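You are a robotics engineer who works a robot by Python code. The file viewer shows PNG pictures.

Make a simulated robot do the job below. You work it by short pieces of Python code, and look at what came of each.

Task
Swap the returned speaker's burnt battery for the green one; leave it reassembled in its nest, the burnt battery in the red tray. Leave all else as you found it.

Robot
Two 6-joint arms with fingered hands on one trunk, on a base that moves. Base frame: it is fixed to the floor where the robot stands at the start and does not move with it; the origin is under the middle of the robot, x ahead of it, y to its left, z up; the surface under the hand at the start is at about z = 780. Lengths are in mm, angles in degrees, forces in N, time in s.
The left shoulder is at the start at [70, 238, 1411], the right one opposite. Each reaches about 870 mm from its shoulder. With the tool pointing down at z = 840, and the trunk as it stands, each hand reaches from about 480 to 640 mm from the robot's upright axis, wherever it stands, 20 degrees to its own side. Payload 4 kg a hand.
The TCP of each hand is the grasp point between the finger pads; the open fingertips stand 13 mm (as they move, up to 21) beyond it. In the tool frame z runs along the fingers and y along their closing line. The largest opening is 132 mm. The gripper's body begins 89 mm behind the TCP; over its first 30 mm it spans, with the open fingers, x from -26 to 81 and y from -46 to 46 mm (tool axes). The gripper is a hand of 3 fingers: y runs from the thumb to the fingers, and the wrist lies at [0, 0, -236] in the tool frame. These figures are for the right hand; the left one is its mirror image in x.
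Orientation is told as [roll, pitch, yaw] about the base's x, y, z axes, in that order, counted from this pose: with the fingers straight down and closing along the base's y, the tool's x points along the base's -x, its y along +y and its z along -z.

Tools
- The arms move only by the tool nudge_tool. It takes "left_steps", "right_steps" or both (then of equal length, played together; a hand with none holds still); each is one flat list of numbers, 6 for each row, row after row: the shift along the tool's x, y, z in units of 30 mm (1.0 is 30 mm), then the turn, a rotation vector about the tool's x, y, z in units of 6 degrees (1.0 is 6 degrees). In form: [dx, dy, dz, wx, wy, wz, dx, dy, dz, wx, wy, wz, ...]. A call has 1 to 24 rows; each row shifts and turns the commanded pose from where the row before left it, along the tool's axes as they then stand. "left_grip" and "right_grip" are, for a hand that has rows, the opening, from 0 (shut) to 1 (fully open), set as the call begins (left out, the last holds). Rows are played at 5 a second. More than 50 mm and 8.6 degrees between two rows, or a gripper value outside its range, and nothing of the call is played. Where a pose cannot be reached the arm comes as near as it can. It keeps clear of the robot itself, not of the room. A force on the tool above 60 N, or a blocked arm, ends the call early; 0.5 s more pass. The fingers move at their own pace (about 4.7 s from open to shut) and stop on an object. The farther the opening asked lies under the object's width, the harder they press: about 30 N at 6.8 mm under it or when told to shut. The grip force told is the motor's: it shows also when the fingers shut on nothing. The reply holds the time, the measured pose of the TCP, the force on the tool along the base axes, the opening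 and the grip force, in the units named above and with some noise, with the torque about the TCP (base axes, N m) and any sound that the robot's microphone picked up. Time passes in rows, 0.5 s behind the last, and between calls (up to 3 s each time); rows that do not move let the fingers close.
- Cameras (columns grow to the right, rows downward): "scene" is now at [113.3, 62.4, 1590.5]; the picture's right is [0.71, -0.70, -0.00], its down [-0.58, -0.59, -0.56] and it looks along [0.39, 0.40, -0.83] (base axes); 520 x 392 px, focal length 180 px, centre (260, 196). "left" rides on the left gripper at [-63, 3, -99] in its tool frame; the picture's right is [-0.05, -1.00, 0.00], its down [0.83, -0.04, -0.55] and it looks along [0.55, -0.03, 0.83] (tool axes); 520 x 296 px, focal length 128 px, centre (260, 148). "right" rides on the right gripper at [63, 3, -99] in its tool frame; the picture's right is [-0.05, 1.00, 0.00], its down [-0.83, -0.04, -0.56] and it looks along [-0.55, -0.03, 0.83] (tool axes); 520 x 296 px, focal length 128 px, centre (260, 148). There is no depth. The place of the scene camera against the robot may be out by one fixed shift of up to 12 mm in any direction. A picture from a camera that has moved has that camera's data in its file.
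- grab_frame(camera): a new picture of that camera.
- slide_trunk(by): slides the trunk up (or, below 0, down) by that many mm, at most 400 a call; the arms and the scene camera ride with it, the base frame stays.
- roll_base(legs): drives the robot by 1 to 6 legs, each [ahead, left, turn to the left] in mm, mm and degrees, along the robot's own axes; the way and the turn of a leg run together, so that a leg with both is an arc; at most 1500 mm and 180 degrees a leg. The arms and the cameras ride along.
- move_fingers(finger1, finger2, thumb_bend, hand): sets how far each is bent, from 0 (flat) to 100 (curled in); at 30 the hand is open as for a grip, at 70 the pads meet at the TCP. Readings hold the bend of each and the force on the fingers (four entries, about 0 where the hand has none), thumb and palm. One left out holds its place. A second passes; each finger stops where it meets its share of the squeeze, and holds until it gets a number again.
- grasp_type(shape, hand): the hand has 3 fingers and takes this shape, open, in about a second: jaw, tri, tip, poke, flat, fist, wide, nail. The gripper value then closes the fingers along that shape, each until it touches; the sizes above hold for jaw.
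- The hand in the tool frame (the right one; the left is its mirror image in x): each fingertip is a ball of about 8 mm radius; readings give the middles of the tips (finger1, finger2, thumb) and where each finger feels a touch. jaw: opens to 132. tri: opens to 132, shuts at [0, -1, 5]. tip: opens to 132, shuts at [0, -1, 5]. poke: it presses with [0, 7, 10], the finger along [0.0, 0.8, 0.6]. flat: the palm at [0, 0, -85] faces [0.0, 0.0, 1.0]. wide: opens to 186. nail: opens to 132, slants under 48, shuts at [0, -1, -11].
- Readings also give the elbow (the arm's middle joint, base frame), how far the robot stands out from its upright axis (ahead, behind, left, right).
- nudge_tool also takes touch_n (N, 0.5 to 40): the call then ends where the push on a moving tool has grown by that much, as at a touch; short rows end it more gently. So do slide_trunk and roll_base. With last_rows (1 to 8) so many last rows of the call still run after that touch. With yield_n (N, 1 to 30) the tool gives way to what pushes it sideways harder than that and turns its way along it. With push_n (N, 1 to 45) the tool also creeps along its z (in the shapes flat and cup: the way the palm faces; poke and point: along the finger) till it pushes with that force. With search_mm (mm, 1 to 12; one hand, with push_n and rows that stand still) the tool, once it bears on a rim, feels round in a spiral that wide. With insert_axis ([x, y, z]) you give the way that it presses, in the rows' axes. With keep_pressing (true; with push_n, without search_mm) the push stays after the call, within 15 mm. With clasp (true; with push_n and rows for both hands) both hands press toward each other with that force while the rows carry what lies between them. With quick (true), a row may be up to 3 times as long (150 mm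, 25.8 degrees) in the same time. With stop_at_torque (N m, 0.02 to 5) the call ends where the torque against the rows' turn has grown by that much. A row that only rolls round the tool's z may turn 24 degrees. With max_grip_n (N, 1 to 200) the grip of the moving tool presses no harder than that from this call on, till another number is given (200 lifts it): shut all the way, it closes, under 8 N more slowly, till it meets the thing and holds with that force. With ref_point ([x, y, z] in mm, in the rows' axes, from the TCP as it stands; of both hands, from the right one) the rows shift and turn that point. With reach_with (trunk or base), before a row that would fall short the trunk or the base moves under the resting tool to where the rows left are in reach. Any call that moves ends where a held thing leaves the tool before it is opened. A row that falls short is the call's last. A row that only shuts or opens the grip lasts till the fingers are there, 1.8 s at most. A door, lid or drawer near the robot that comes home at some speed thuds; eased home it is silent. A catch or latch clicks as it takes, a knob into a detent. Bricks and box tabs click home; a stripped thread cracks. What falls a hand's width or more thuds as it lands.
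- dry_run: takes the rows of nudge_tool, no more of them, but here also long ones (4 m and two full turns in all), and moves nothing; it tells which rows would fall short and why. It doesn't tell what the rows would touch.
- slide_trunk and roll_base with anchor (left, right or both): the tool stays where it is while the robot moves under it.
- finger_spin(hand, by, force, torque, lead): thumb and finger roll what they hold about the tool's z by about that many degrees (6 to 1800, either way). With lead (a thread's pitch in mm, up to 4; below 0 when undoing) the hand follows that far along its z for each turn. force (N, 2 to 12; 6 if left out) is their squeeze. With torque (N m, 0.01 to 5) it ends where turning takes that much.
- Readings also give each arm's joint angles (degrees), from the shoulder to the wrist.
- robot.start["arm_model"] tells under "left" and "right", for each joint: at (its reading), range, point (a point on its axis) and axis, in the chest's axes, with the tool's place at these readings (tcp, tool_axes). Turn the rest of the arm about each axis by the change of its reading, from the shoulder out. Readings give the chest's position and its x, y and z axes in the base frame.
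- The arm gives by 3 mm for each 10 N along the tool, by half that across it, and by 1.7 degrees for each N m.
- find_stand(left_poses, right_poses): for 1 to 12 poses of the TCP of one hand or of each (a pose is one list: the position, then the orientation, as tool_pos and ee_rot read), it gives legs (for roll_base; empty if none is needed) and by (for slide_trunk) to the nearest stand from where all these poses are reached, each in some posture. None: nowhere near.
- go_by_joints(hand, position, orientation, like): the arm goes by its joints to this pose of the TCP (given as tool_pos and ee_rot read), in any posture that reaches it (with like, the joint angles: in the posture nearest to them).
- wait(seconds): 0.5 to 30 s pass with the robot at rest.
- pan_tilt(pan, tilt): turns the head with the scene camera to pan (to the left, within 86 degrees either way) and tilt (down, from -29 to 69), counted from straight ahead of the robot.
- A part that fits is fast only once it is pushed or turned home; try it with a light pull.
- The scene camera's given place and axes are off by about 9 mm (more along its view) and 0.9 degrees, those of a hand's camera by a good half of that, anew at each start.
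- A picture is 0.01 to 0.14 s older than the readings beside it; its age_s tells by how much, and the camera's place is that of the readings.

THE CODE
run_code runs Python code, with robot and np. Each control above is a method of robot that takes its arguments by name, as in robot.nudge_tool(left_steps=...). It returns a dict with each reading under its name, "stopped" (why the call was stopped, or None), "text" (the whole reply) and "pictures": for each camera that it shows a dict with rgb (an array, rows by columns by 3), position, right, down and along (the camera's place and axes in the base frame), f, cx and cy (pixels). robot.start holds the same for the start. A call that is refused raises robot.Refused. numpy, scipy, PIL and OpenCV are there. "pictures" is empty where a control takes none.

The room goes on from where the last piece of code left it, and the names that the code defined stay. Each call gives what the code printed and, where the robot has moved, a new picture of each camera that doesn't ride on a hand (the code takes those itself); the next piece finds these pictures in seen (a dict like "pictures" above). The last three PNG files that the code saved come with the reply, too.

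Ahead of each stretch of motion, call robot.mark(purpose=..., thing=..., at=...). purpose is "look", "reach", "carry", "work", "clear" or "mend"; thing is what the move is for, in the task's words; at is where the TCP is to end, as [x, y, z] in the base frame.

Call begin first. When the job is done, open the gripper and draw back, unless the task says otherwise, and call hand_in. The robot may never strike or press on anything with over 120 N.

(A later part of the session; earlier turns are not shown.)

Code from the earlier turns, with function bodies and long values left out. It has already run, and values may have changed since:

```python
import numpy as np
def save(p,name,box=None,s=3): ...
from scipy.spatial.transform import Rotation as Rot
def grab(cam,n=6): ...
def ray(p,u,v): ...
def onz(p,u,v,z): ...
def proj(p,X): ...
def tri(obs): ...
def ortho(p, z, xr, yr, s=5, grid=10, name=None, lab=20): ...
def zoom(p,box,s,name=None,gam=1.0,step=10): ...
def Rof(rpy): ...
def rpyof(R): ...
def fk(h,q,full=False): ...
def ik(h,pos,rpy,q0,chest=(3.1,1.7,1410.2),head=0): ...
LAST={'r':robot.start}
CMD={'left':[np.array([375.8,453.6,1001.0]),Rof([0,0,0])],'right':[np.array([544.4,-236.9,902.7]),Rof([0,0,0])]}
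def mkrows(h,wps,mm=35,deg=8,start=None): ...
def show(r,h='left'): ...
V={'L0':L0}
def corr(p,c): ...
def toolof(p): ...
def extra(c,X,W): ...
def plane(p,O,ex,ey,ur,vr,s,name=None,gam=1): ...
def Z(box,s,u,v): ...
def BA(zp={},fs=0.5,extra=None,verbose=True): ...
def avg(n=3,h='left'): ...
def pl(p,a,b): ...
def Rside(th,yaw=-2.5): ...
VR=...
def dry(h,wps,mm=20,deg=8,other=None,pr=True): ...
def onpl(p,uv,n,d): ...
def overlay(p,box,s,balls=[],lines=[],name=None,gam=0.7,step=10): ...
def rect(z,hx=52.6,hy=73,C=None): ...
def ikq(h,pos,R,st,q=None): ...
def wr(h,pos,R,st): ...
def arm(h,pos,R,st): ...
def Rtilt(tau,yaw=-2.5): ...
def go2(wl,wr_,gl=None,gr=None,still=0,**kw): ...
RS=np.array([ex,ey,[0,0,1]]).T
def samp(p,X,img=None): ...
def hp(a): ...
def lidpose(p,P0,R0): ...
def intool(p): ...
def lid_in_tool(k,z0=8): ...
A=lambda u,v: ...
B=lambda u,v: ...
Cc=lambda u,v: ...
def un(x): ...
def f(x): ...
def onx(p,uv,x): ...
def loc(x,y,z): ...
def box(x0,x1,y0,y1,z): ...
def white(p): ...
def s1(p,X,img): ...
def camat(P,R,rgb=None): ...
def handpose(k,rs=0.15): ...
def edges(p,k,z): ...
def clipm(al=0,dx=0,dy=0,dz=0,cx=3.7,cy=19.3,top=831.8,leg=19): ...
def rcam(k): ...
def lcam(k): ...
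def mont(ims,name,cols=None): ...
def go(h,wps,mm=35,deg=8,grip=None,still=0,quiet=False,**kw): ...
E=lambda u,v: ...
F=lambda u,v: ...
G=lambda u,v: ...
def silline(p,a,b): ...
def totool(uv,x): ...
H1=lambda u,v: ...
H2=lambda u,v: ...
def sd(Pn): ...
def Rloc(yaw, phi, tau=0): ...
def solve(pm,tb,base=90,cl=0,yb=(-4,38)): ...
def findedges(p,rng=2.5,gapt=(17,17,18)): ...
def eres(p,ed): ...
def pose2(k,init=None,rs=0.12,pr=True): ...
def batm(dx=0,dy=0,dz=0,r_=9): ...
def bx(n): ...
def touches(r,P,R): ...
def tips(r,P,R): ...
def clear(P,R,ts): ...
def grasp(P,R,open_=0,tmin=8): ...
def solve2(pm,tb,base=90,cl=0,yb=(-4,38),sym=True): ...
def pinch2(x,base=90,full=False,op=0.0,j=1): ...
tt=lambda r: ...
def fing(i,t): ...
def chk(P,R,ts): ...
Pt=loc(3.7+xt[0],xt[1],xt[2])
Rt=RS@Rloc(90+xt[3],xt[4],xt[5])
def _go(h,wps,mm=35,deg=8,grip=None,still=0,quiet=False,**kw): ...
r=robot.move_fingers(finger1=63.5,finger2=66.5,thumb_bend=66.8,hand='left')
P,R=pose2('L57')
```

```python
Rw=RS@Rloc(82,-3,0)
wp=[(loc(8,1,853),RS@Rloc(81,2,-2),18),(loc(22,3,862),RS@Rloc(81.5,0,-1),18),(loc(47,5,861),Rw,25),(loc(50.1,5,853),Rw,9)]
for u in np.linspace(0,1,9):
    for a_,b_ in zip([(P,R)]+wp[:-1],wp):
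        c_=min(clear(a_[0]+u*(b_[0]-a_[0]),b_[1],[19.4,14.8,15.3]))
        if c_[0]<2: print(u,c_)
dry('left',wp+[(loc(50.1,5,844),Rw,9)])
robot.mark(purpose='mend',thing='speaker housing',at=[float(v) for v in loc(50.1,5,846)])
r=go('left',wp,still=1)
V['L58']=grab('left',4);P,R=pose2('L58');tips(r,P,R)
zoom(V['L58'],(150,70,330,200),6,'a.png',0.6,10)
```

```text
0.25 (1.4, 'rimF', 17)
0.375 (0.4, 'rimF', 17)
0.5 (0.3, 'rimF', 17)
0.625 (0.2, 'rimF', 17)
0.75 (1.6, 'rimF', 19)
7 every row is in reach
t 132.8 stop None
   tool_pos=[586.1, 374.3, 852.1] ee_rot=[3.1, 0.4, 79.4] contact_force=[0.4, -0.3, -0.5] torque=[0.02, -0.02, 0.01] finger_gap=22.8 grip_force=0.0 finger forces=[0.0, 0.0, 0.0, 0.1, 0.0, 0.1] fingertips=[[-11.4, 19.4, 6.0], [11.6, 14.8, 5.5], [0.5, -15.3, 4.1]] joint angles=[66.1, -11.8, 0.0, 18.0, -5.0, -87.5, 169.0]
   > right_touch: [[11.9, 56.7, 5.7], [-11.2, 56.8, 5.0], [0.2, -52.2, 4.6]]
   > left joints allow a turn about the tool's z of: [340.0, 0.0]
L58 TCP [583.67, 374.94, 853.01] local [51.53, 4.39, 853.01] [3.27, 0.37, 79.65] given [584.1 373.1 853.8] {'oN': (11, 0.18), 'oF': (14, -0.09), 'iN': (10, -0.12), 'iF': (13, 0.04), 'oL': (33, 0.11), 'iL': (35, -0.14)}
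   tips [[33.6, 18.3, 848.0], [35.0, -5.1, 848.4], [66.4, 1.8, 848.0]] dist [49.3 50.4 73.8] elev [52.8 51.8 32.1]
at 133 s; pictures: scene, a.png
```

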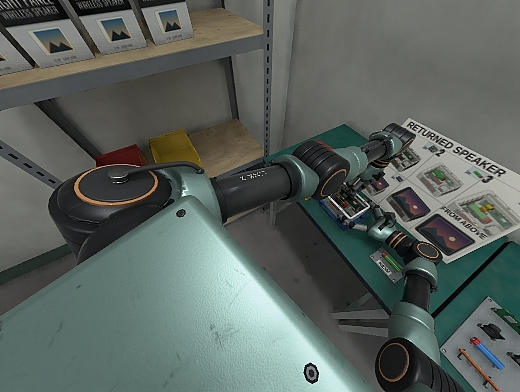

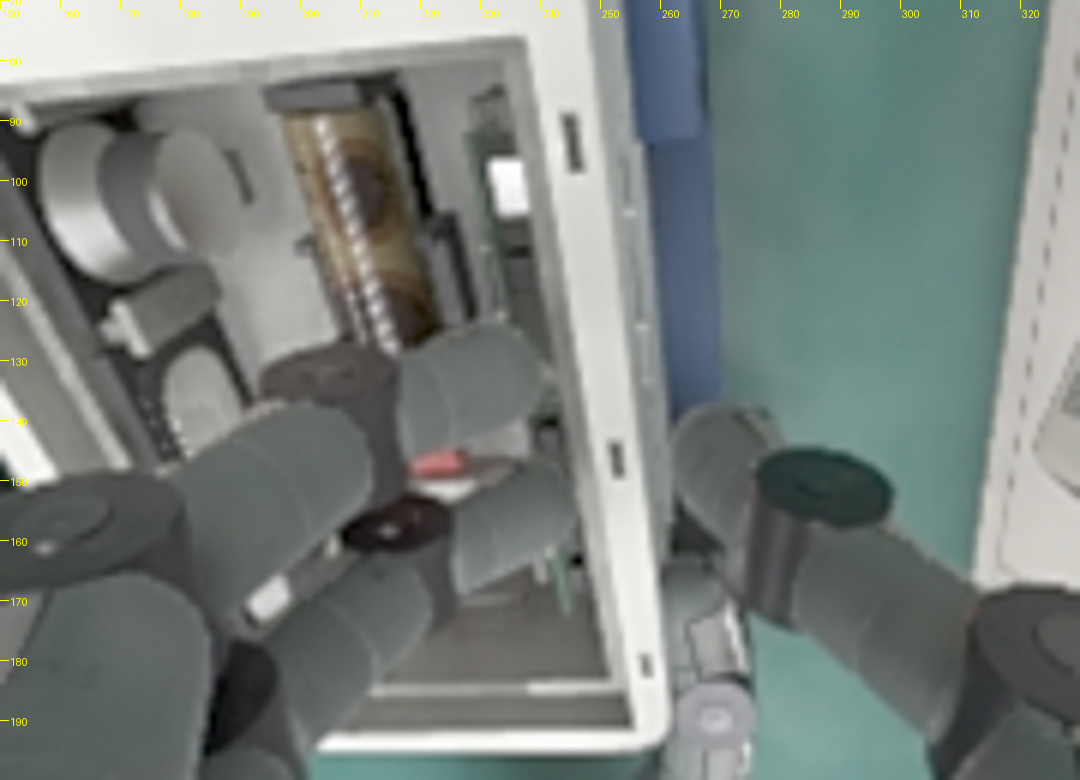

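```python
r=go('left',[(CMD['left'][0]+[-1.2,0,-7.5],None,2.5)],touch_n=2.5)
r=go('left',[],grip=0,still=7,max_grip_n=30);print(r['left_bend'])
V['L59']=grab('left',4);P,R=pose2('L59');tips(r,P,R);touches(r,P,R)
zoom(V['L59'],(150,70,330,200),6,'a.png',0.6,10)
```

```text
t 134.3 stop None
   tool_pos=[584.0, 375.8, 844.4] ee_rot=[3.1, 0.4, 79.4] contact_force=[-0.4, -0.3, 0.1] torque=[0.03, 0.0, 0.0] finger_gap=22.8 grip_force=0.0 finger forces=[0.0, 0.0, 0.0, 0.1, 0.0, 0.0] fingertips=[[-11.4, 19.4, 6.0], [11.6, 14.8, 5.5], [0.5, -15.3, 4.1]] joint angles=[67.8, -11.6, 0.0, 13.3, -4.7, -84.4, 169.2]
   > right_touch: [[11.6, 55.7, 4.6], [-11.7, 55.8, 5.5], [0.1, -52.5, 5.2]]
   > left joints allow a turn about the tool's z of: [340.0, 0.0]
t 135.7 stop None
   tool_pos=[582.6, 377.1, 844.1] ee_rot=[3.5, 0.5, 79.7] contact_force=[1.5, 0.5, 0.5] torque=[-0.03, 0.29, 0.16] finger_gap=1.7 grip_force=29.6 finger forces=[12.8, 17.3, 0.1, 0.0, 30.1, 0.0] fingertips=[[-11.9, 12.7, 5.0], [12.2, 9.6, 6.5], [-0.4, -10.6, 4.0]] joint angles=[68.0, -11.6, 0.0, 13.0, -4.6, -84.7, 169.4]
   > left_mean force: [-0.4, 0.35, 1.14]
   > left_touch: [[-15.1, 10.8, 14.1], [8.7, 7.9, 14.4], [0.6, -2.9, 4.4]]
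   > right_mean force: [-0.22, -0.16, 1.35]
   > right_touch: [[11.6, 54.9, 6.2], [-12.4, 56.5, 4.9], [-0.5, -52.6, 5.0]]
   > left joints allow a turn about the tool's z of: [340.0, 0.0]
[67.0, 69.0, 69.0]
L59 TCP [581.69, 375.64, 846.0] local [49.52, 5.0, 846.0] [3.55, 0.4, 79.95] given [582.  374.9 846. ] {'oN': (10, 0.16), 'oF': (13, -0.08), 'iN': (9, -0.06), 'iF': (11, 0.05), 'oL': (33, 0.17), 'iL': (35, -0.15)}
   tips [[38.2, 18.5, 841.7], [38.0, -5.8, 840.2], [59.8, 4.0, 841.4]] dist [47.6 46.4 64.8] elev [43.7 42.5 30.2]
   touch 0 [ 39.9  21.4 832.5]
   touch 1 [ 39.7  -2.6 832.2]
   touch 2 [ 52.    4.  841.4]
at 136 s; pictures: scene, a.png
```

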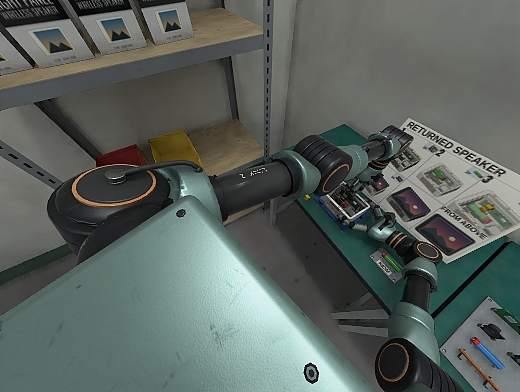

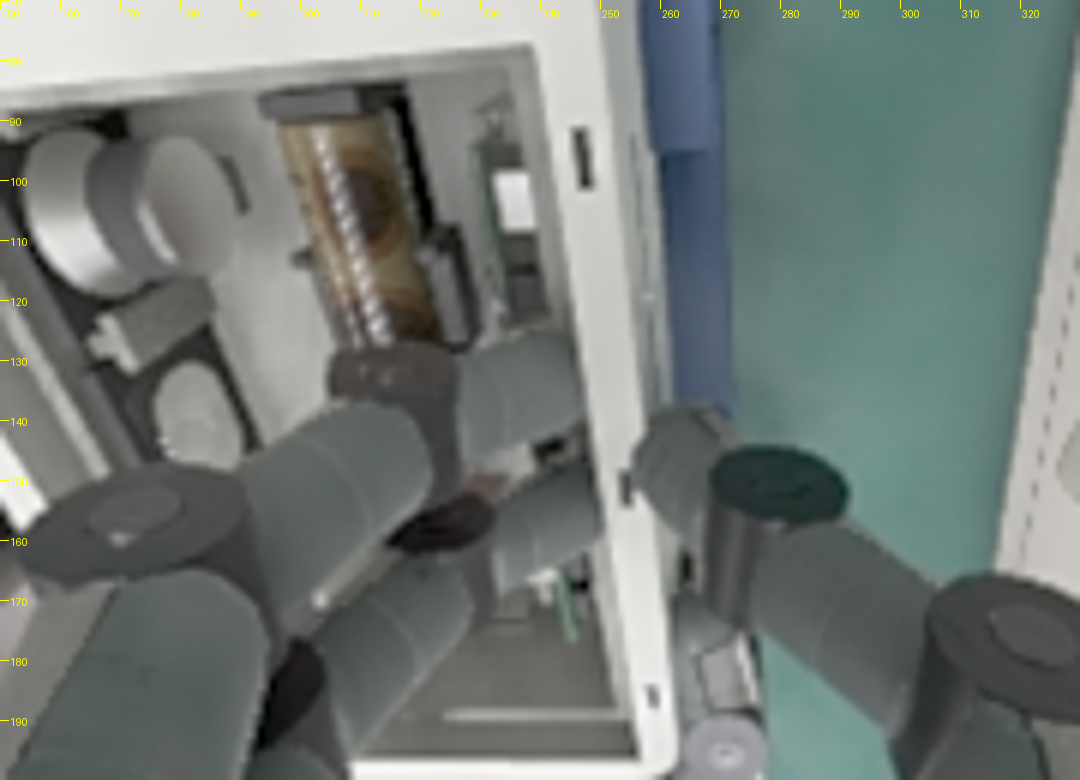

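```python
r=robot.move_fingers(finger1=64,finger2=66.5,thumb_bend=66.5,hand='left');show(r);print(r['left_bend'])
V['L60']=grab('left',4);P,R=pose2('L60');tips(r,P,R);touches(r,P,R)
zoom(V['L60'],(150,70,330,200),6,'a.png',0.6,10)
```

```text
t 137.1 stop None
   tool_pos=[583.3, 376.1, 843.3] ee_rot=[3.1, 0.3, 79.5] contact_force=[-0.3, 1.2, -0.1] torque=[0.01, 0.04, 0.01] finger_gap=20.8 grip_force=0.1 finger forces=[0.0, 0.0, 0.0, 0.0, 0.1, 0.0] fingertips=[[-12.2, 18.0, 4.9], [12.3, 14.0, 5.5], [0.3, -15.5, 3.6]] joint angles=[67.8, -11.6, 0.0, 13.3, -4.7, -84.4, 169.2]
   > left_mean force: [0.74, 0.04, -0.1]
   > right_mean force: [-1.74, -0.49, 1.28]
   > right_touch: [[12.1, 55.8, 5.8], [-12.3, 56.1, 4.9], [0.7, -51.9, 4.4]]
[64.0, 66.0, 65.0]
L60 TCP [582.48, 375.24, 845.26] local [50.32, 4.64, 845.26] [3.15, 0.33, 79.65] given [584.  375.5 845.7] {'oN': (10, 0.18), 'oF': (13, -0.07), 'iN': (9, -0.09), 'iF': (10, 0.05), 'oL': (33, 0.16), 'iL': (35, -0.16)}
   tips [[33.9, 19.2, 841.3], [34.5, -5.6, 840.6], [65.4, 2.2, 840.8]] dist [44.3 44.2 69.4] elev [47.2 46.  27.5]
at 137 s; pictures: scene, a.png
```

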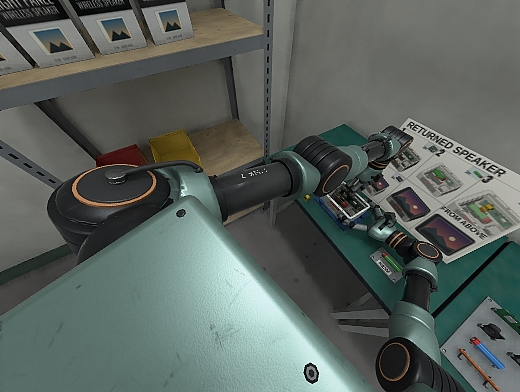

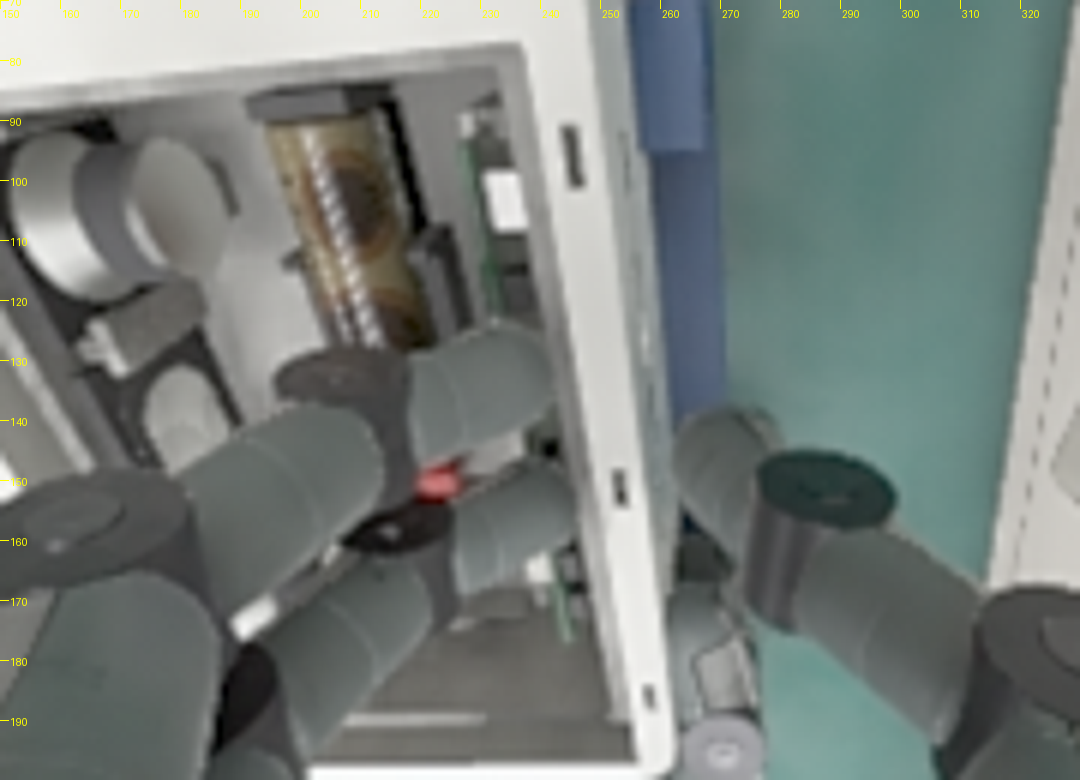

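```python
RB_=RS@Rloc(81,3.6,-2.8)
wp=[(loc(47,4,861),None,18),(loc(24,2,863),RS@Rloc(81.5,0,-1),25),(loc(8,1,855),RS@Rloc(81,2.5,-2.3),18),(loc(1.5,1,836),RB_,20),(loc(1.2,1,826),RB_,10)]
robot.mark(purpose='reach',thing='burnt battery',at=[float(v) for v in loc(1.2,1,822)])
r=go('left',wp,quiet=True)
V['L61']=grab('left',4);P,R=pose2('L61');tips(r,P,R)
d=loc(1.1,1.2,821.8)-P;print(d)
r=go('left',[(CMD['left'][0]+d,None,1.2)],touch_n=3)
V['L62']=grab('left',4);P,R=pose2('L62');tips(r,P,R);touches(r,P,R)
```

```text
L61 TCP [532.74, 373.17, 826.15] local [0.72, 0.4, 826.15] [-3.23, -3.42, 78.7] given [534.  372.  825.3] {'oN': (9, 0.07), 'oF': (15, -0.1), 'iN': (8, -0.13), 'iF': (13, 0.13), 'oL': (33, -0.07), 'iL': (35, 0.07)}
   tips [[-14.9, 15.5, 821.0], [-14.6, -9.3, 819.2], [16.2, -2.1, 823.4]] dist [22.3 21.1 19.2] elev [33.2 29.4 49.7]
[ 0.4  0.8 -4.4]
t 140.2 stop None
   tool_pos=[533.8, 374.3, 821.8] ee_rot=[-3.3, -3.4, 78.4] contact_force=[2.1, 1.7, 1.6] torque=[0.01, 0.05, -0.01] finger_gap=20.5 grip_force=1.8 finger forces=[0.0, 1.9, 0.0, 0.1, 0.7, 0.1] fingertips=[[-12.2, 18.0, 4.9], [12.3, 14.0, 5.5], [-0.1, -15.3, 3.7]] joint angles=[37.6, -14.7, 0.0, 63.8, -14.2, -97.8, 162.9]
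   > left_touch: [-, [13.7, 44.4, -23.6], [-0.1, -22.4, -0.8]]
   > right_touch: [[12.0, 56.5, 6.5], [-11.9, 55.9, 5.1], [-0.8, -52.0, 3.7]]
   > left joints allow a turn about the tool's z of: [330.0, -10.0]
L62 TCP [533.47, 373.88, 822.94] local [1.42, 1.14, 822.94] [-3.21, -3.41, 78.68] given [533.1 372.8 822.8] {'oN': (8, 0.07), 'oF': (14, -0.09), 'iN': (7, -0.15), 'iF': (12, 0.12), 'oL': (33, -0.07), 'iL': (35, 0.06)}
   tips [[-14.1, 16.2, 817.8], [-13.9, -8.5, 815.9], [16.8, -1.0, 820.1]] dist [20.1 19.1 17.2] elev [26.6 22.  41.1]
   touch 1 [-46.   -6.6 843.2]
   touch 2 [ 23.5  -2.3 825. ]
at 140 s; pictures: scene
```

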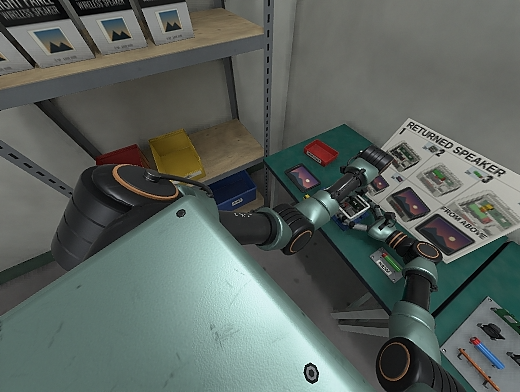

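```python
r=robot.move_fingers(finger1=69.5,finger2=70,thumb_bend=70,hand='left');show(r);print(r['left_bend'])
V['L63']=grab('left',4);P,R=pose2('L63');tips(r,P,R);touches(r,P,R)
r=go('left',[(CMD['left'][0]+[1.2,0,0],None,1.2)],still=3);print(r['left_bend'])
V['L64']=grab('left',4);P,R=pose2('L64');tips(r,P,R);touches(r,P,R)
VR['R40']=grab('right',8)
zoom(VR['R40'],(190,55,330,165),7,'a.png',0.6,10)
zoom(V['L64'],(180,70,330,200),7,'b.png',0.6,10)
```

```text
t 141.5 stop None
   tool_pos=[531.4, 374.2, 823.5] ee_rot=[-3.1, -3.5, 78.9] contact_force=[-4.8, 0.2, 7.1] torque=[0.07, 0.08, 0.2] finger_gap=8.2 grip_force=11.4 finger forces=[10.8, 3.8, 0.1, 0.0, 7.8, 0.0] fingertips=[[-11.7, 9.2, 4.9], [11.7, 6.6, 4.0], [0.6, -11.2, 0.9]] joint angles=[37.5, -14.7, 0.0, 64.1, -14.4, -98.1, 163.0]
   > left_mean force: [0.39, -0.27, 5.7]
   > left_touch: [[-16.2, 6.7, 13.5], [8.1, 3.4, 11.9], [4.3, -11.1, 11.6]]
   > right_mean force: [-1.65, 0.51, 0.35]
   > right_touch: [[11.8, 56.3, 4.5], [-12.3, 56.0, 4.3], [0.1, -52.1, 5.5]]
[69.0, 71.0, 67.0]
L63 TCP [531.28, 374.41, 824.33] local [-0.79, 1.58, 824.33] [-2.98, -3.51, 79.01] given [531.4 374.5 823. ] {'oN': (9, 0.05), 'oF': (14, -0.09), 'iN': (7, -0.14), 'iF': (12, 0.16), 'oL': (33, -0.06), 'iL': (35, 0.06)}
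   tips [[-7.9, 14.8, 819.7], [-8.8, -8.8, 819.3], [10.2, -0.7, 824.0]] dist [15.9 16.4 16.5] elev [43.  39.8 67. ]
   touch 0 [ -4.2  19.3 811.5]
   touch 1 [ -4.6  -5.3 811.8]
   touch 2 [ 10.2  -3.7 813.1]
t 142.8 stop None
   tool_pos=[535.9, 375.2, 825.9] ee_rot=[-3.4, -3.6, 78.7] contact_force=[-3.5, -0.7, 10.1] torque=[0.1, 0.06, 0.11] finger_gap=5.8 grip_force=5.9 finger forces=[8.0, 0.4, 0.0, 0.0, 3.8, 0.0] fingertips=[[-13.0, 11.5, 6.5], [11.9, 9.2, 5.9], [0.4, -6.7, 5.0]] joint angles=[38.0, -14.7, 0.0, 63.8, -14.3, -98.0, 163.0]
   > left_mean force: [-1.48, -0.51, 8.63]
   > left_touch: [[-16.8, 10.4, 15.0], [11.4, 4.0, 11.9], [0.9, -4.1, 11.9]]
   > right_mean force: [-0.61, 0.62, -0.2]
   > right_touch: [[12.4, 55.9, 5.0], [-11.9, 56.2, 5.8], [-0.8, -51.5, 5.1]]
   > left joints allow a turn about the tool's z of: [330.0, 0.0]
[68.0, 69.0, 70.0]
L64 TCP [534.87, 373.77, 827.49] local [2.83, 1.09, 827.49] [-3.35, -3.7, 78.83] given [535.7 373.5 826.1] {'oN': (9, 0.06), 'oF': (15, -0.09), 'iN': (8, -0.11), 'iF': (13, 0.13), 'oL': (33, -0.06), 'iL': (35, 0.06)}
   tips [[-6.1, 16.0, 821.2], [-7.6, -8.9, 820.3], [9.7, -0.1, 822.9]] dist [15.9 16.2 15.3] elev [51.3 45.2 67.2]
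   touch 0 [ -3.9  20.1 813. ]
   touch 1 [ -2.   -8.9 814.7]
   touch 2 [  7.5   0.2 815.8]
at 143 s; pictures: scene, a.png, b.png
```

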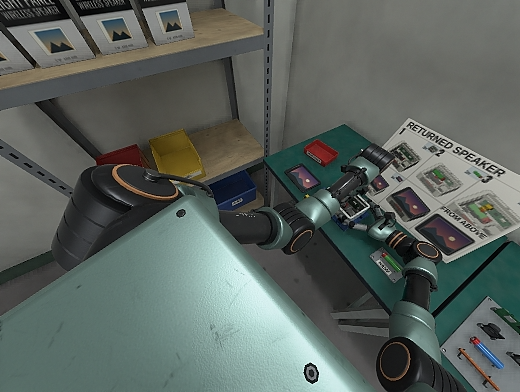

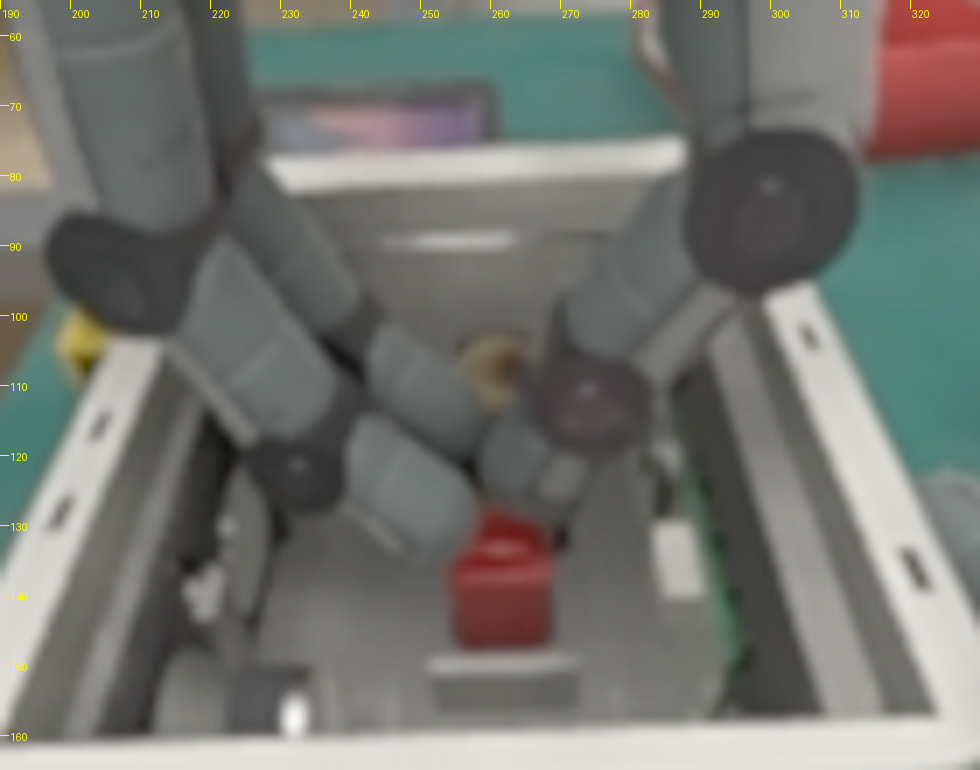

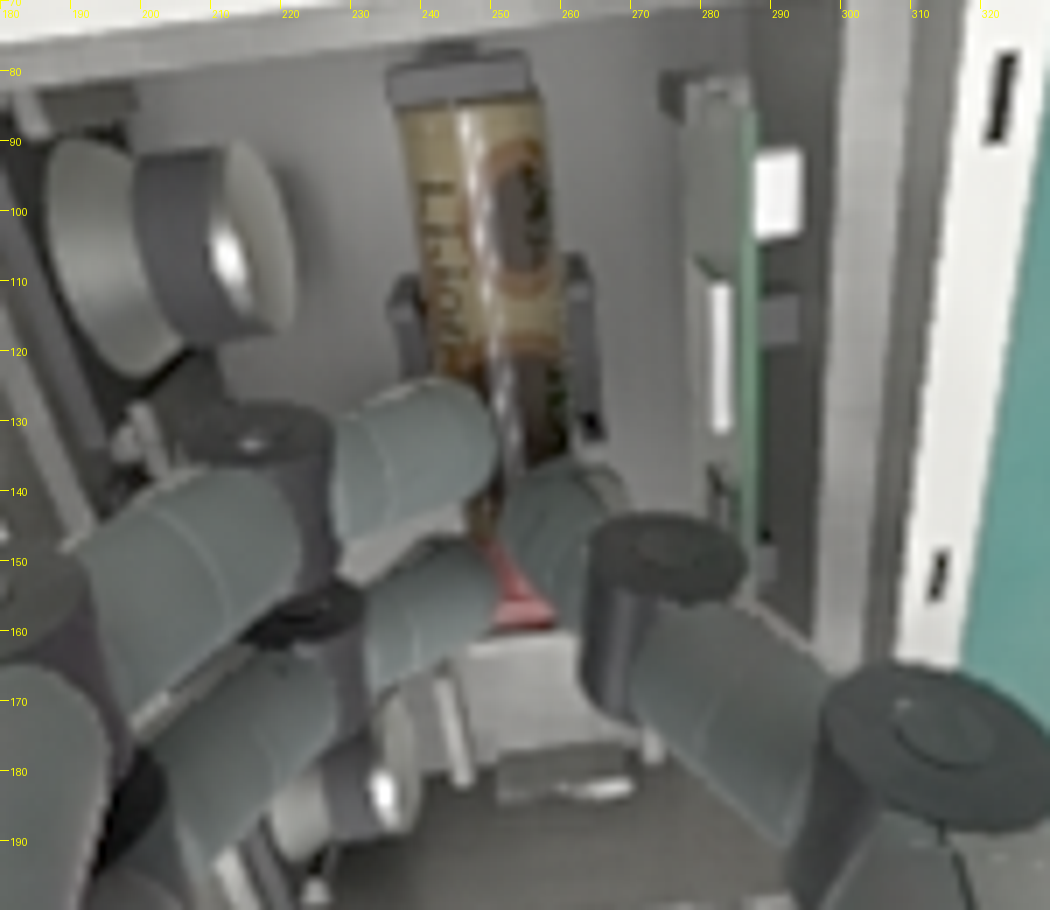

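```python
print(CMD['left'][0])
r=go('left',[(CMD['left'][0]+[0,-0.5,-5],None,1.7)],still=7);print(r['left_bend'])
V['L65']=grab('left',4);P,R=pose2('L65');tips(r,P,R);touches(r,P,R)
VR['R41']=grab('right',8)
zoom(VR['R41'],(190,55,330,165),7,'a.png',0.6,10)
```

```text
[534.9 374.5 821.6]
t 145.3 stop None
   tool_pos=[537.3, 373.4, 822.9] ee_rot=[-3.5, -3.4, 78.6] contact_force=[1.0, -0.6, 11.9] torque=[-0.01, 0.02, 0.02] finger_gap=11.2 grip_force=8.9 finger forces=[3.6, 4.5, 0.0, 0.0, 9.3, 0.0] fingertips=[[-13.0, 13.9, 6.4], [12.0, 11.2, 4.6], [0.6, -8.9, 4.9]] joint angles=[38.1, -14.6, 0.0, 62.9, -14.0, -97.2, 163.0]
   > left_mean force: [-4.71, 0.29, 15.51]
   > left_touch: [[-11.9, 10.5, 10.2], [10.0, 7.7, 10.9], [0.7, -4.8, 9.1]]
   > right_mean force: [0.89, 0.19, -0.18]
   > right_touch: [[12.1, 55.3, 4.6], [-11.7, 56.4, 4.8], [-0.4, -51.7, 4.8]]
   > left joints allow a turn about the tool's z of: [330.0, 0.0]
[66.0, 68.0, 70.0]
L65 TCP [535.61, 373.33, 824.12] local [3.58, 0.69, 824.12] [-3.51, -3.58, 78.6] given [536.6 374.5 824.2] {'oN': (9, 0.06), 'oF': (14, -0.06), 'iN': (7, -0.14), 'iF': (12, 0.13), 'oL': (33, -0.07), 'iL': (35, 0.07)}
   tips [[-7.7, 16.0, 817.7], [-9.0, -9.1, 818.1], [12.6, -1.1, 819.7]] dist [14.5 15.8 14. ] elev [37.9 36.  51.2]
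   touch 0 [ -4.2  14.6 814.1]
   touch 1 [ -4.8  -7.4 812.2]
   touch 2 [  8.8  -0.3 815.3]
at 145 s; pictures: scene, a.png
```

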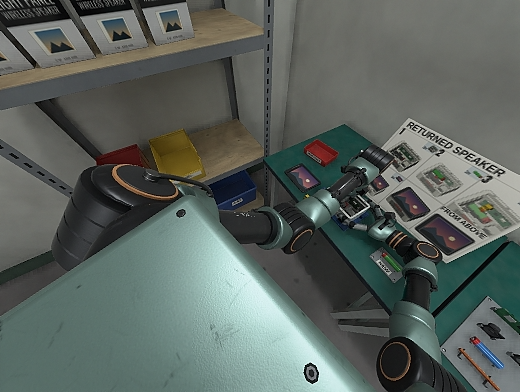

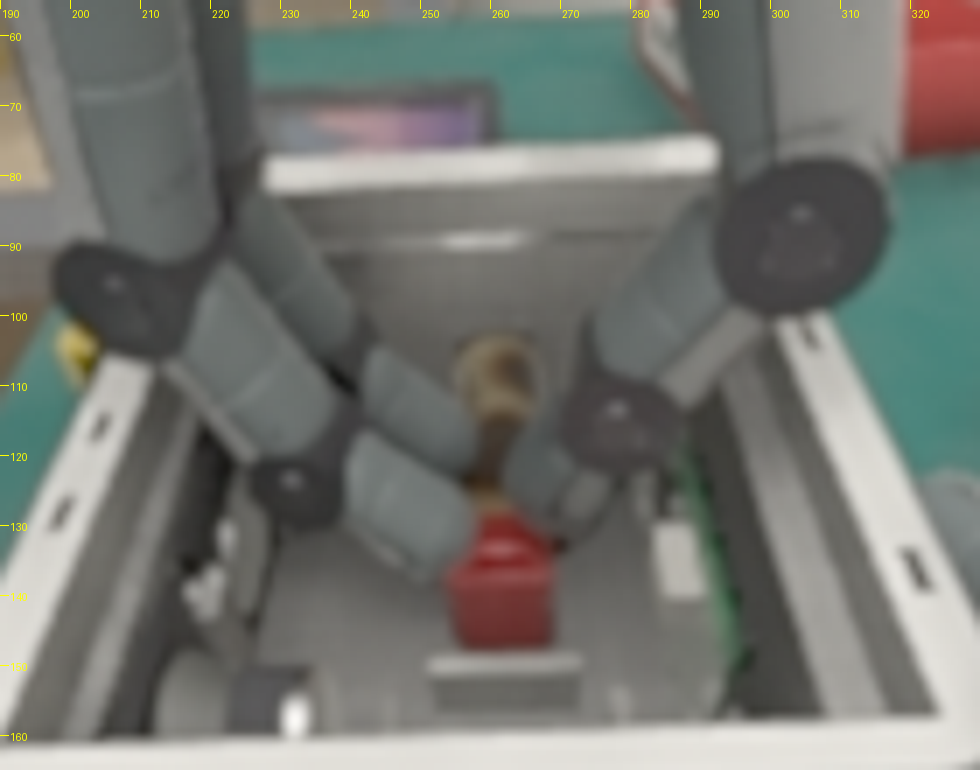

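```python
r=robot.move_fingers(finger1=63.7,finger2=66.5,thumb_bend=67.2,hand='left');show(r);print(r['left_bend'])
V['L66']=grab('left',2);VR['R42']=grab('right',4);P,R=pose2('L66');tips(r,P,R);touches(r,P,R)
zoom(VR['R42'],(190,55,330,165),7,'a.png',0.6,10)
zoom(V['L66'],(180,70,330,200),7,'b.png',0.6,10)
```

```text
t 146.6 stop None
   tool_pos=[537.2, 373.1, 821.3] ee_rot=[-4.0, -3.4, 78.5] contact_force=[-2.4, -0.4, 10.9] torque=[-0.06, -0.29, 0.0] finger_gap=18.4 grip_force=6.5 finger forces=[1.2, 0.0, 0.1, 0.0, 12.4, 0.0] fingertips=[[-11.6, 16.4, 8.1], [11.5, 13.8, 6.0], [-0.7, -14.2, 8.0]] joint angles=[37.5, -14.7, 0.0, 63.6, -14.1, -97.0, 162.9]
   > left_mean force: [-1.67, 0.05, 10.19]
   > left_touch: [[-11.0, 16.1, 14.6], -, [-0.3, -28.5, -4.1]]
   > right_mean force: [-0.73, 0.12, 0.01]
   > right_touch: [[12.4, 55.8, 4.6], [-12.1, 55.7, 5.4], [0.5, -52.5, 4.8]]
[63.0, 66.0, 70.0]
L66 TCP [535.0, 373.34, 823.25] local [2.97, 0.67, 823.25] [-3.9, -3.6, 78.73] given [537.  372.8 822.9] {'oN': (8, 0.07), 'oF': (14, -0.09), 'iN': (7, -0.13), 'iF': (12, 0.15), 'oL': (33, -0.06), 'iL': (35, 0.06)}
   tips [[-10.8, 15.1, 814.8], [-11.9, -8.2, 815.6], [17.7, -0.5, 816.3]] dist [15.8 17.1 15.8] elev [22.4 23.5 28.4]
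   touch 0 [-10.1  14.8 808.3]
   touch 2 [ 30.8  -3.7 829.3]
at 147 s; pictures: scene, a.png, b.png
```

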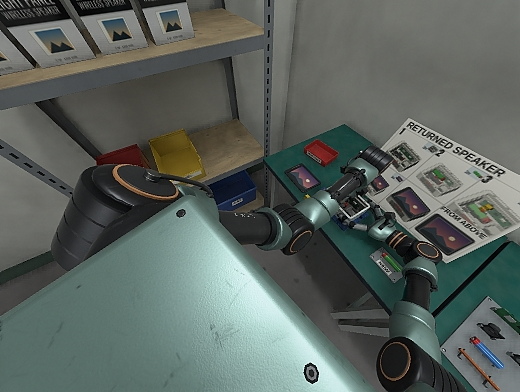

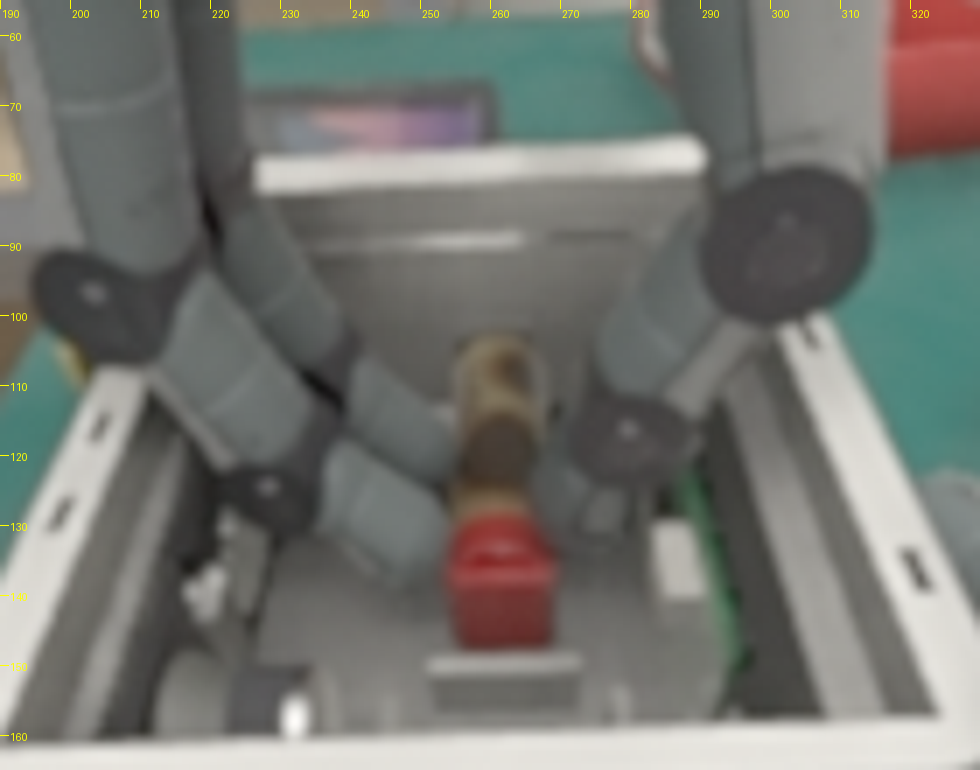

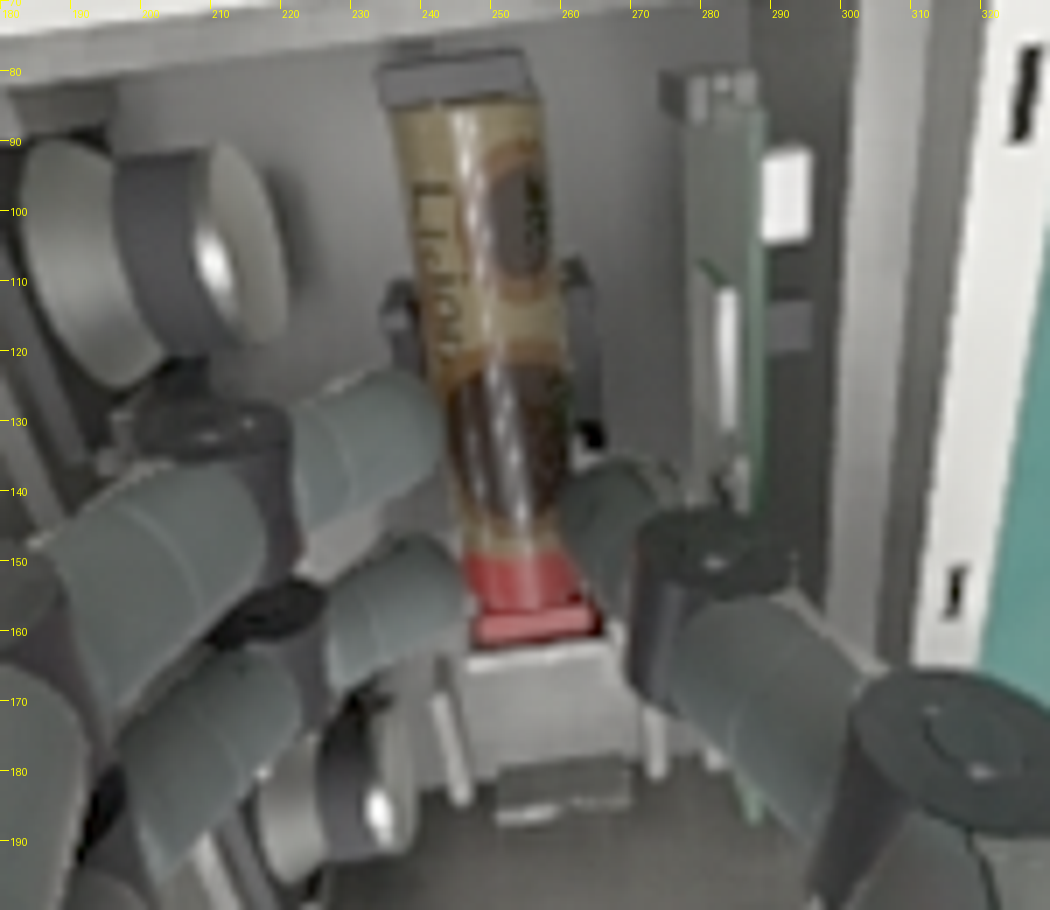

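```python
r=robot.move_fingers(finger1=69.5,finger2=70,thumb_bend=70,hand='left');show(r);print(r['left_bend'])
V['L67']=grab('left',2);P,R=pose2('L67');tips(r,P,R);touches(r,P,R)
r=robot.wait(seconds=0.8);show(r);print(r['left_bend'])
V['L68']=grab('left',2);VR['R43']=grab('right',4);P,R=pose2('L68');tips(r,P,R);touches(r,P,R)
zoom(VR['R43'],(190,55,330,165),7,'a.png',0.6,10)
zoom(V['L68'],(180,70,330,200),7,'b.png',0.6,10)
```

```text
t 147.8 stop None
   tool_pos=[537.8, 371.8, 826.6] ee_rot=[-3.8, -3.6, 78.6] contact_force=[-1.8, 1.0, 17.7] torque=[-0.02, 0.04, 0.02] finger_gap=9.4 grip_force=16.7 finger forces=[4.1, 8.2, 0.1, 0.1, 21.2, 0.0] fingertips=[[-12.7, 13.5, 7.2], [12.0, 9.8, 7.1], [0.0, -7.6, 9.4]] joint angles=[38.1, -14.7, 0.0, 63.4, -14.2, -97.5, 163.1]
   > left_mean force: [-3.05, -0.11, 12.16]
   > left_touch: [[-15.4, 12.9, 15.0], [7.5, 9.5, 14.7], [1.0, -3.7, 11.5]]
   > right_mean force: [0.63, -0.02, 0.22]
   > right_touch: [[12.7, 56.2, 4.5], [-12.3, 56.4, 4.4], [-0.7, -52.0, 5.6]]
[66.0, 68.0, 70.0]
L67 TCP [536.27, 373.07, 827.45] local [4.26, 0.45, 827.45] [-3.78, -3.64, 78.76] given [536.9 373.3 827.3] {'oN': (9, 0.05), 'oF': (15, -0.07), 'iN': (8, -0.12), 'iF': (13, 0.12), 'oL': (33, -0.07), 'iL': (35, 0.06)}
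   tips [[-6.6, 15.5, 820.2], [-6.7, -9.5, 819.0], [12.4, -0.2, 818.6]] dist [15.4 14.6 13.1] elev [47.7 44.1 48.6]
   touch 0 [ -5.   18.4 812.6]
   touch 1 [ -5.1  -4.7 811.7]
   touch 2 [  8.6  -0.5 816.2]
t 148.6 stop None
   tool_pos=[537.8, 371.8, 826.7] ee_rot=[-3.8, -3.6, 78.6] contact_force=[-2.2, -1.7, 19.7] torque=[-0.01, 0.04, 0.04] finger_gap=9.3 grip_force=17.4 finger forces=[4.6, 8.6, 0.0, 0.0, 21.7, 0.0] fingertips=[[-12.7, 13.5, 7.2], [12.0, 10.7, 7.2], [0.0, -7.6, 9.4]] joint angles=[38.2, -14.7, 0.0, 63.3, -14.2, -97.5, 163.1]
   > left_mean force: [-2.08, -0.37, 18.99]
   > left_touch: [[-16.2, 12.3, 14.9], [8.1, 8.4, 15.4], [1.7, -3.9, 12.3]]
   > right_mean force: [1.13, 0.5, 0.12]
   > right_touch: [[12.2, 55.9, 4.7], [-11.8, 55.8, 4.9], [-0.5, -51.7, 5.3]]
[66.0, 68.0, 70.0]
L68 TCP [536.34, 373.06, 827.54] local [4.32, 0.45, 827.54] [-3.77, -3.63, 78.78] given [537.  373.4 827.3] {'oN': (9, 0.07), 'oF': (15, -0.08), 'iN': (8, -0.11), 'iF': (13, 0.12), 'oL': (33, -0.08), 'iL': (35, 0.05)}
   tips [[-6.5, 15.5, 820.3], [-7.5, -9.3, 818.9], [12.5, -0.2, 818.7]] dist [15.4 15.2 13.2] elev [48.  41.8 48.6]
   touch 0 [ -4.2  19.1 812.9]
   touch 1 [ -4.   -5.4 811.1]
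   touch 2 [  8.8  -1.2 815.4]
at 149 s; pictures: scene, a.png, b.png
```

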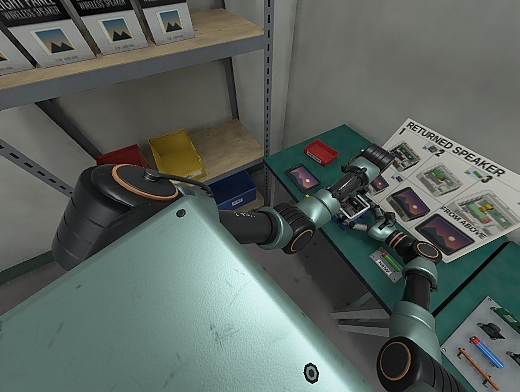

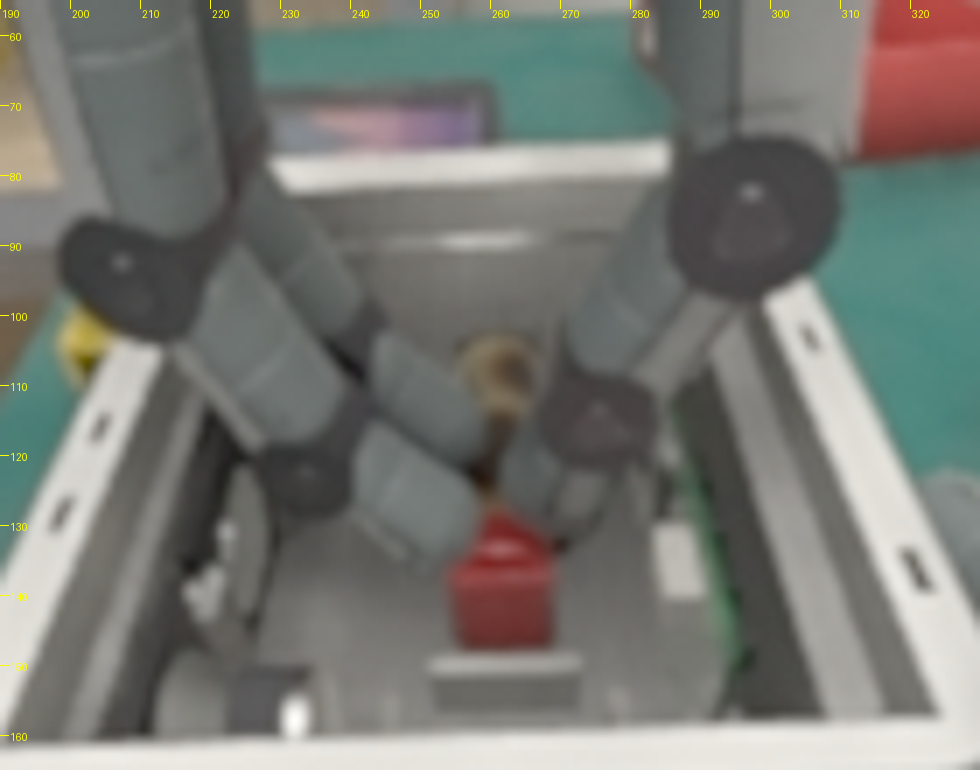

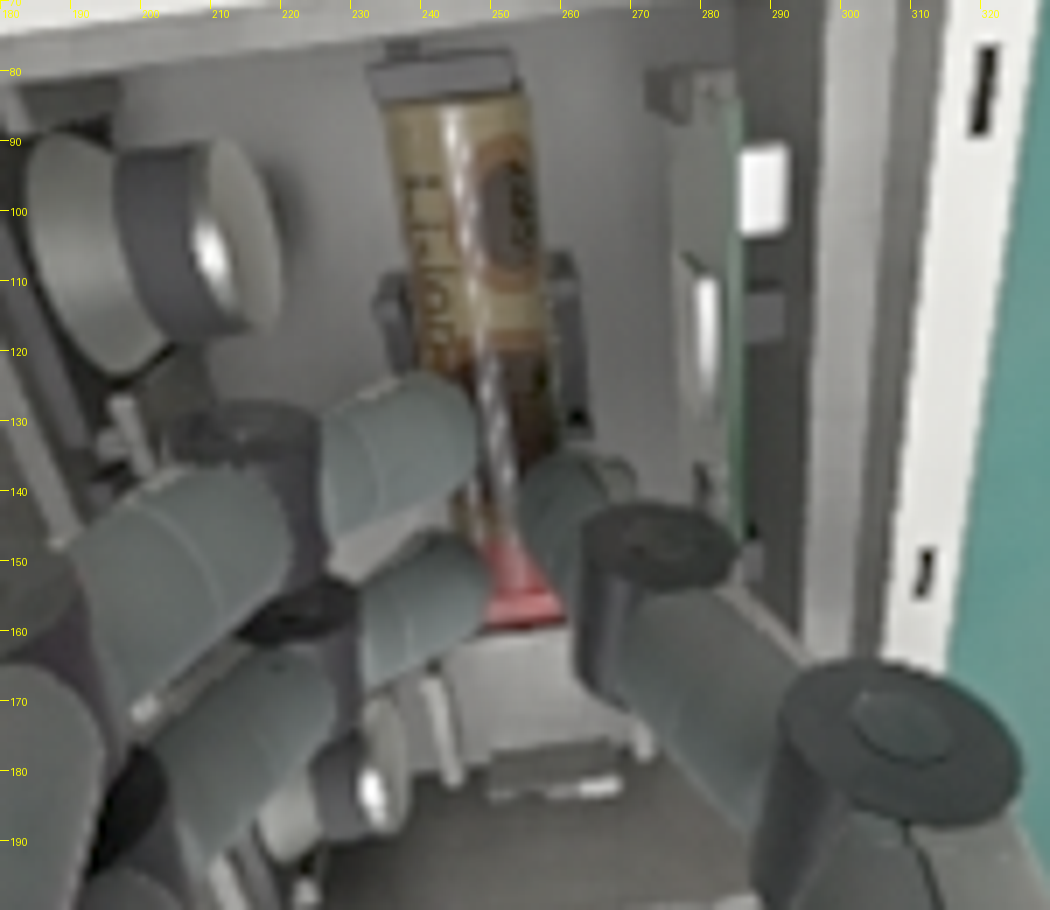

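```python
r=robot.move_fingers(finger1=63.7,finger2=66.3,thumb_bend=66.8,hand='left');show(r);print(r['left_bend'])
r=go('left',[(CMD['left'][0]+[0,0.3,10],None,5)],still=3);print(r['left_bend'])
V['L69']=grab('left',3);VR['R44']=grab('right',6);P,R=pose2('L69');tips(r,P,R);touches(r,P,R);print(CMD['left'][0])
zoom(VR['R44'],(190,55,330,165),7,'a.png',0.6,10)
zoom(V['L69'],(180,70,330,200),7,'b.png',0.6,10)
```

```text
t 149.8 stop None
   tool_pos=[538.5, 373.6, 822.4] ee_rot=[-4.0, -3.5, 78.5] contact_force=[-0.9, 0.1, 12.2] torque=[-0.04, -0.22, -0.03] finger_gap=18.5 grip_force=8.3 finger forces=[0.9, 2.0, 0.0, 0.0, 14.6, 0.1] fingertips=[[-12.4, 18.3, 8.3], [12.3, 13.2, 7.9], [-0.7, -12.3, 10.7]] joint angles=[37.7, -14.7, 0.0, 63.5, -14.1, -97.0, 162.9]
   > left_mean force: [-3.97, 0.02, 13.42]
   > left_touch: [[-9.7, 15.9, 13.8], [11.7, 7.5, 11.1], [1.5, -6.6, 13.6]]
   > right_mean force: [0.85, 0.04, -0.07]
   > right_touch: [[11.4, 56.5, 4.4], [-12.6, 55.6, 5.2], [0.0, -52.0, 3.4]]
[63.0, 65.0, 70.0]
t 150.9 stop stopped in row 5 (left hand): the held thing left the tool; the commanded pose is now the measured one
   tool_pos=[537.4, 372.9, 827.5] ee_rot=[-3.3, -3.4, 78.5] contact_force=[2.2, 0.1, 1.7] torque=[-0.01, -0.05, -0.02] finger_gap=16.1 grip_force=0.8 finger forces=[0.0, 0.0, 0.1, 0.1, 2.0, 0.0] fingertips=[[-11.8, 17.6, 7.5], [12.4, 17.2, 9.0], [0.2, -10.3, 9.7]] joint angles=[38.0, -14.8, 0.0, 63.9, -14.2, -98.1, 162.9]
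   > left_mean force: [1.42, -0.68, 1.39]
   > left_touch: [-, -, [0.7, -5.2, 14.8]]
   > right_mean force: [-3.21, -0.2, -0.2]
   > right_touch: [[11.7, 56.4, 5.1], [-12.0, 56.1, 5.1], [-0.4, -52.2, 3.7]]
   > left joints allow a turn about the tool's z of: [330.0, -10.0]
   > stopped in row 5 (left hand): the held thing left the tool; the commanded pose is now the measured one
[63.0, 63.0, 70.0]
L69 TCP [536.21, 373.45, 827.63] local [4.17, 0.83, 827.63] [-3.34, -3.47, 78.65] given [536.6 373.8 827.8] {'oN': (9, 0.06), 'oF': (15, -0.1), 'iN': (8, -0.11), 'iF': (13, 0.12), 'oL': (33, -0.06), 'iL': (35, 0.05)}
   tips [[-10.9, 15.6, 819.9], [-14.1, -8.2, 816.9], [14.9, -0.5, 818.6]] dist [18.4 19.6 14.8] elev [37.  24.4 41.2]
   touch 2 [ 10.2   0.1 813.1]
[537.4 372.9 827.5]
at 151 s; pictures: scene, a.png, b.png
```

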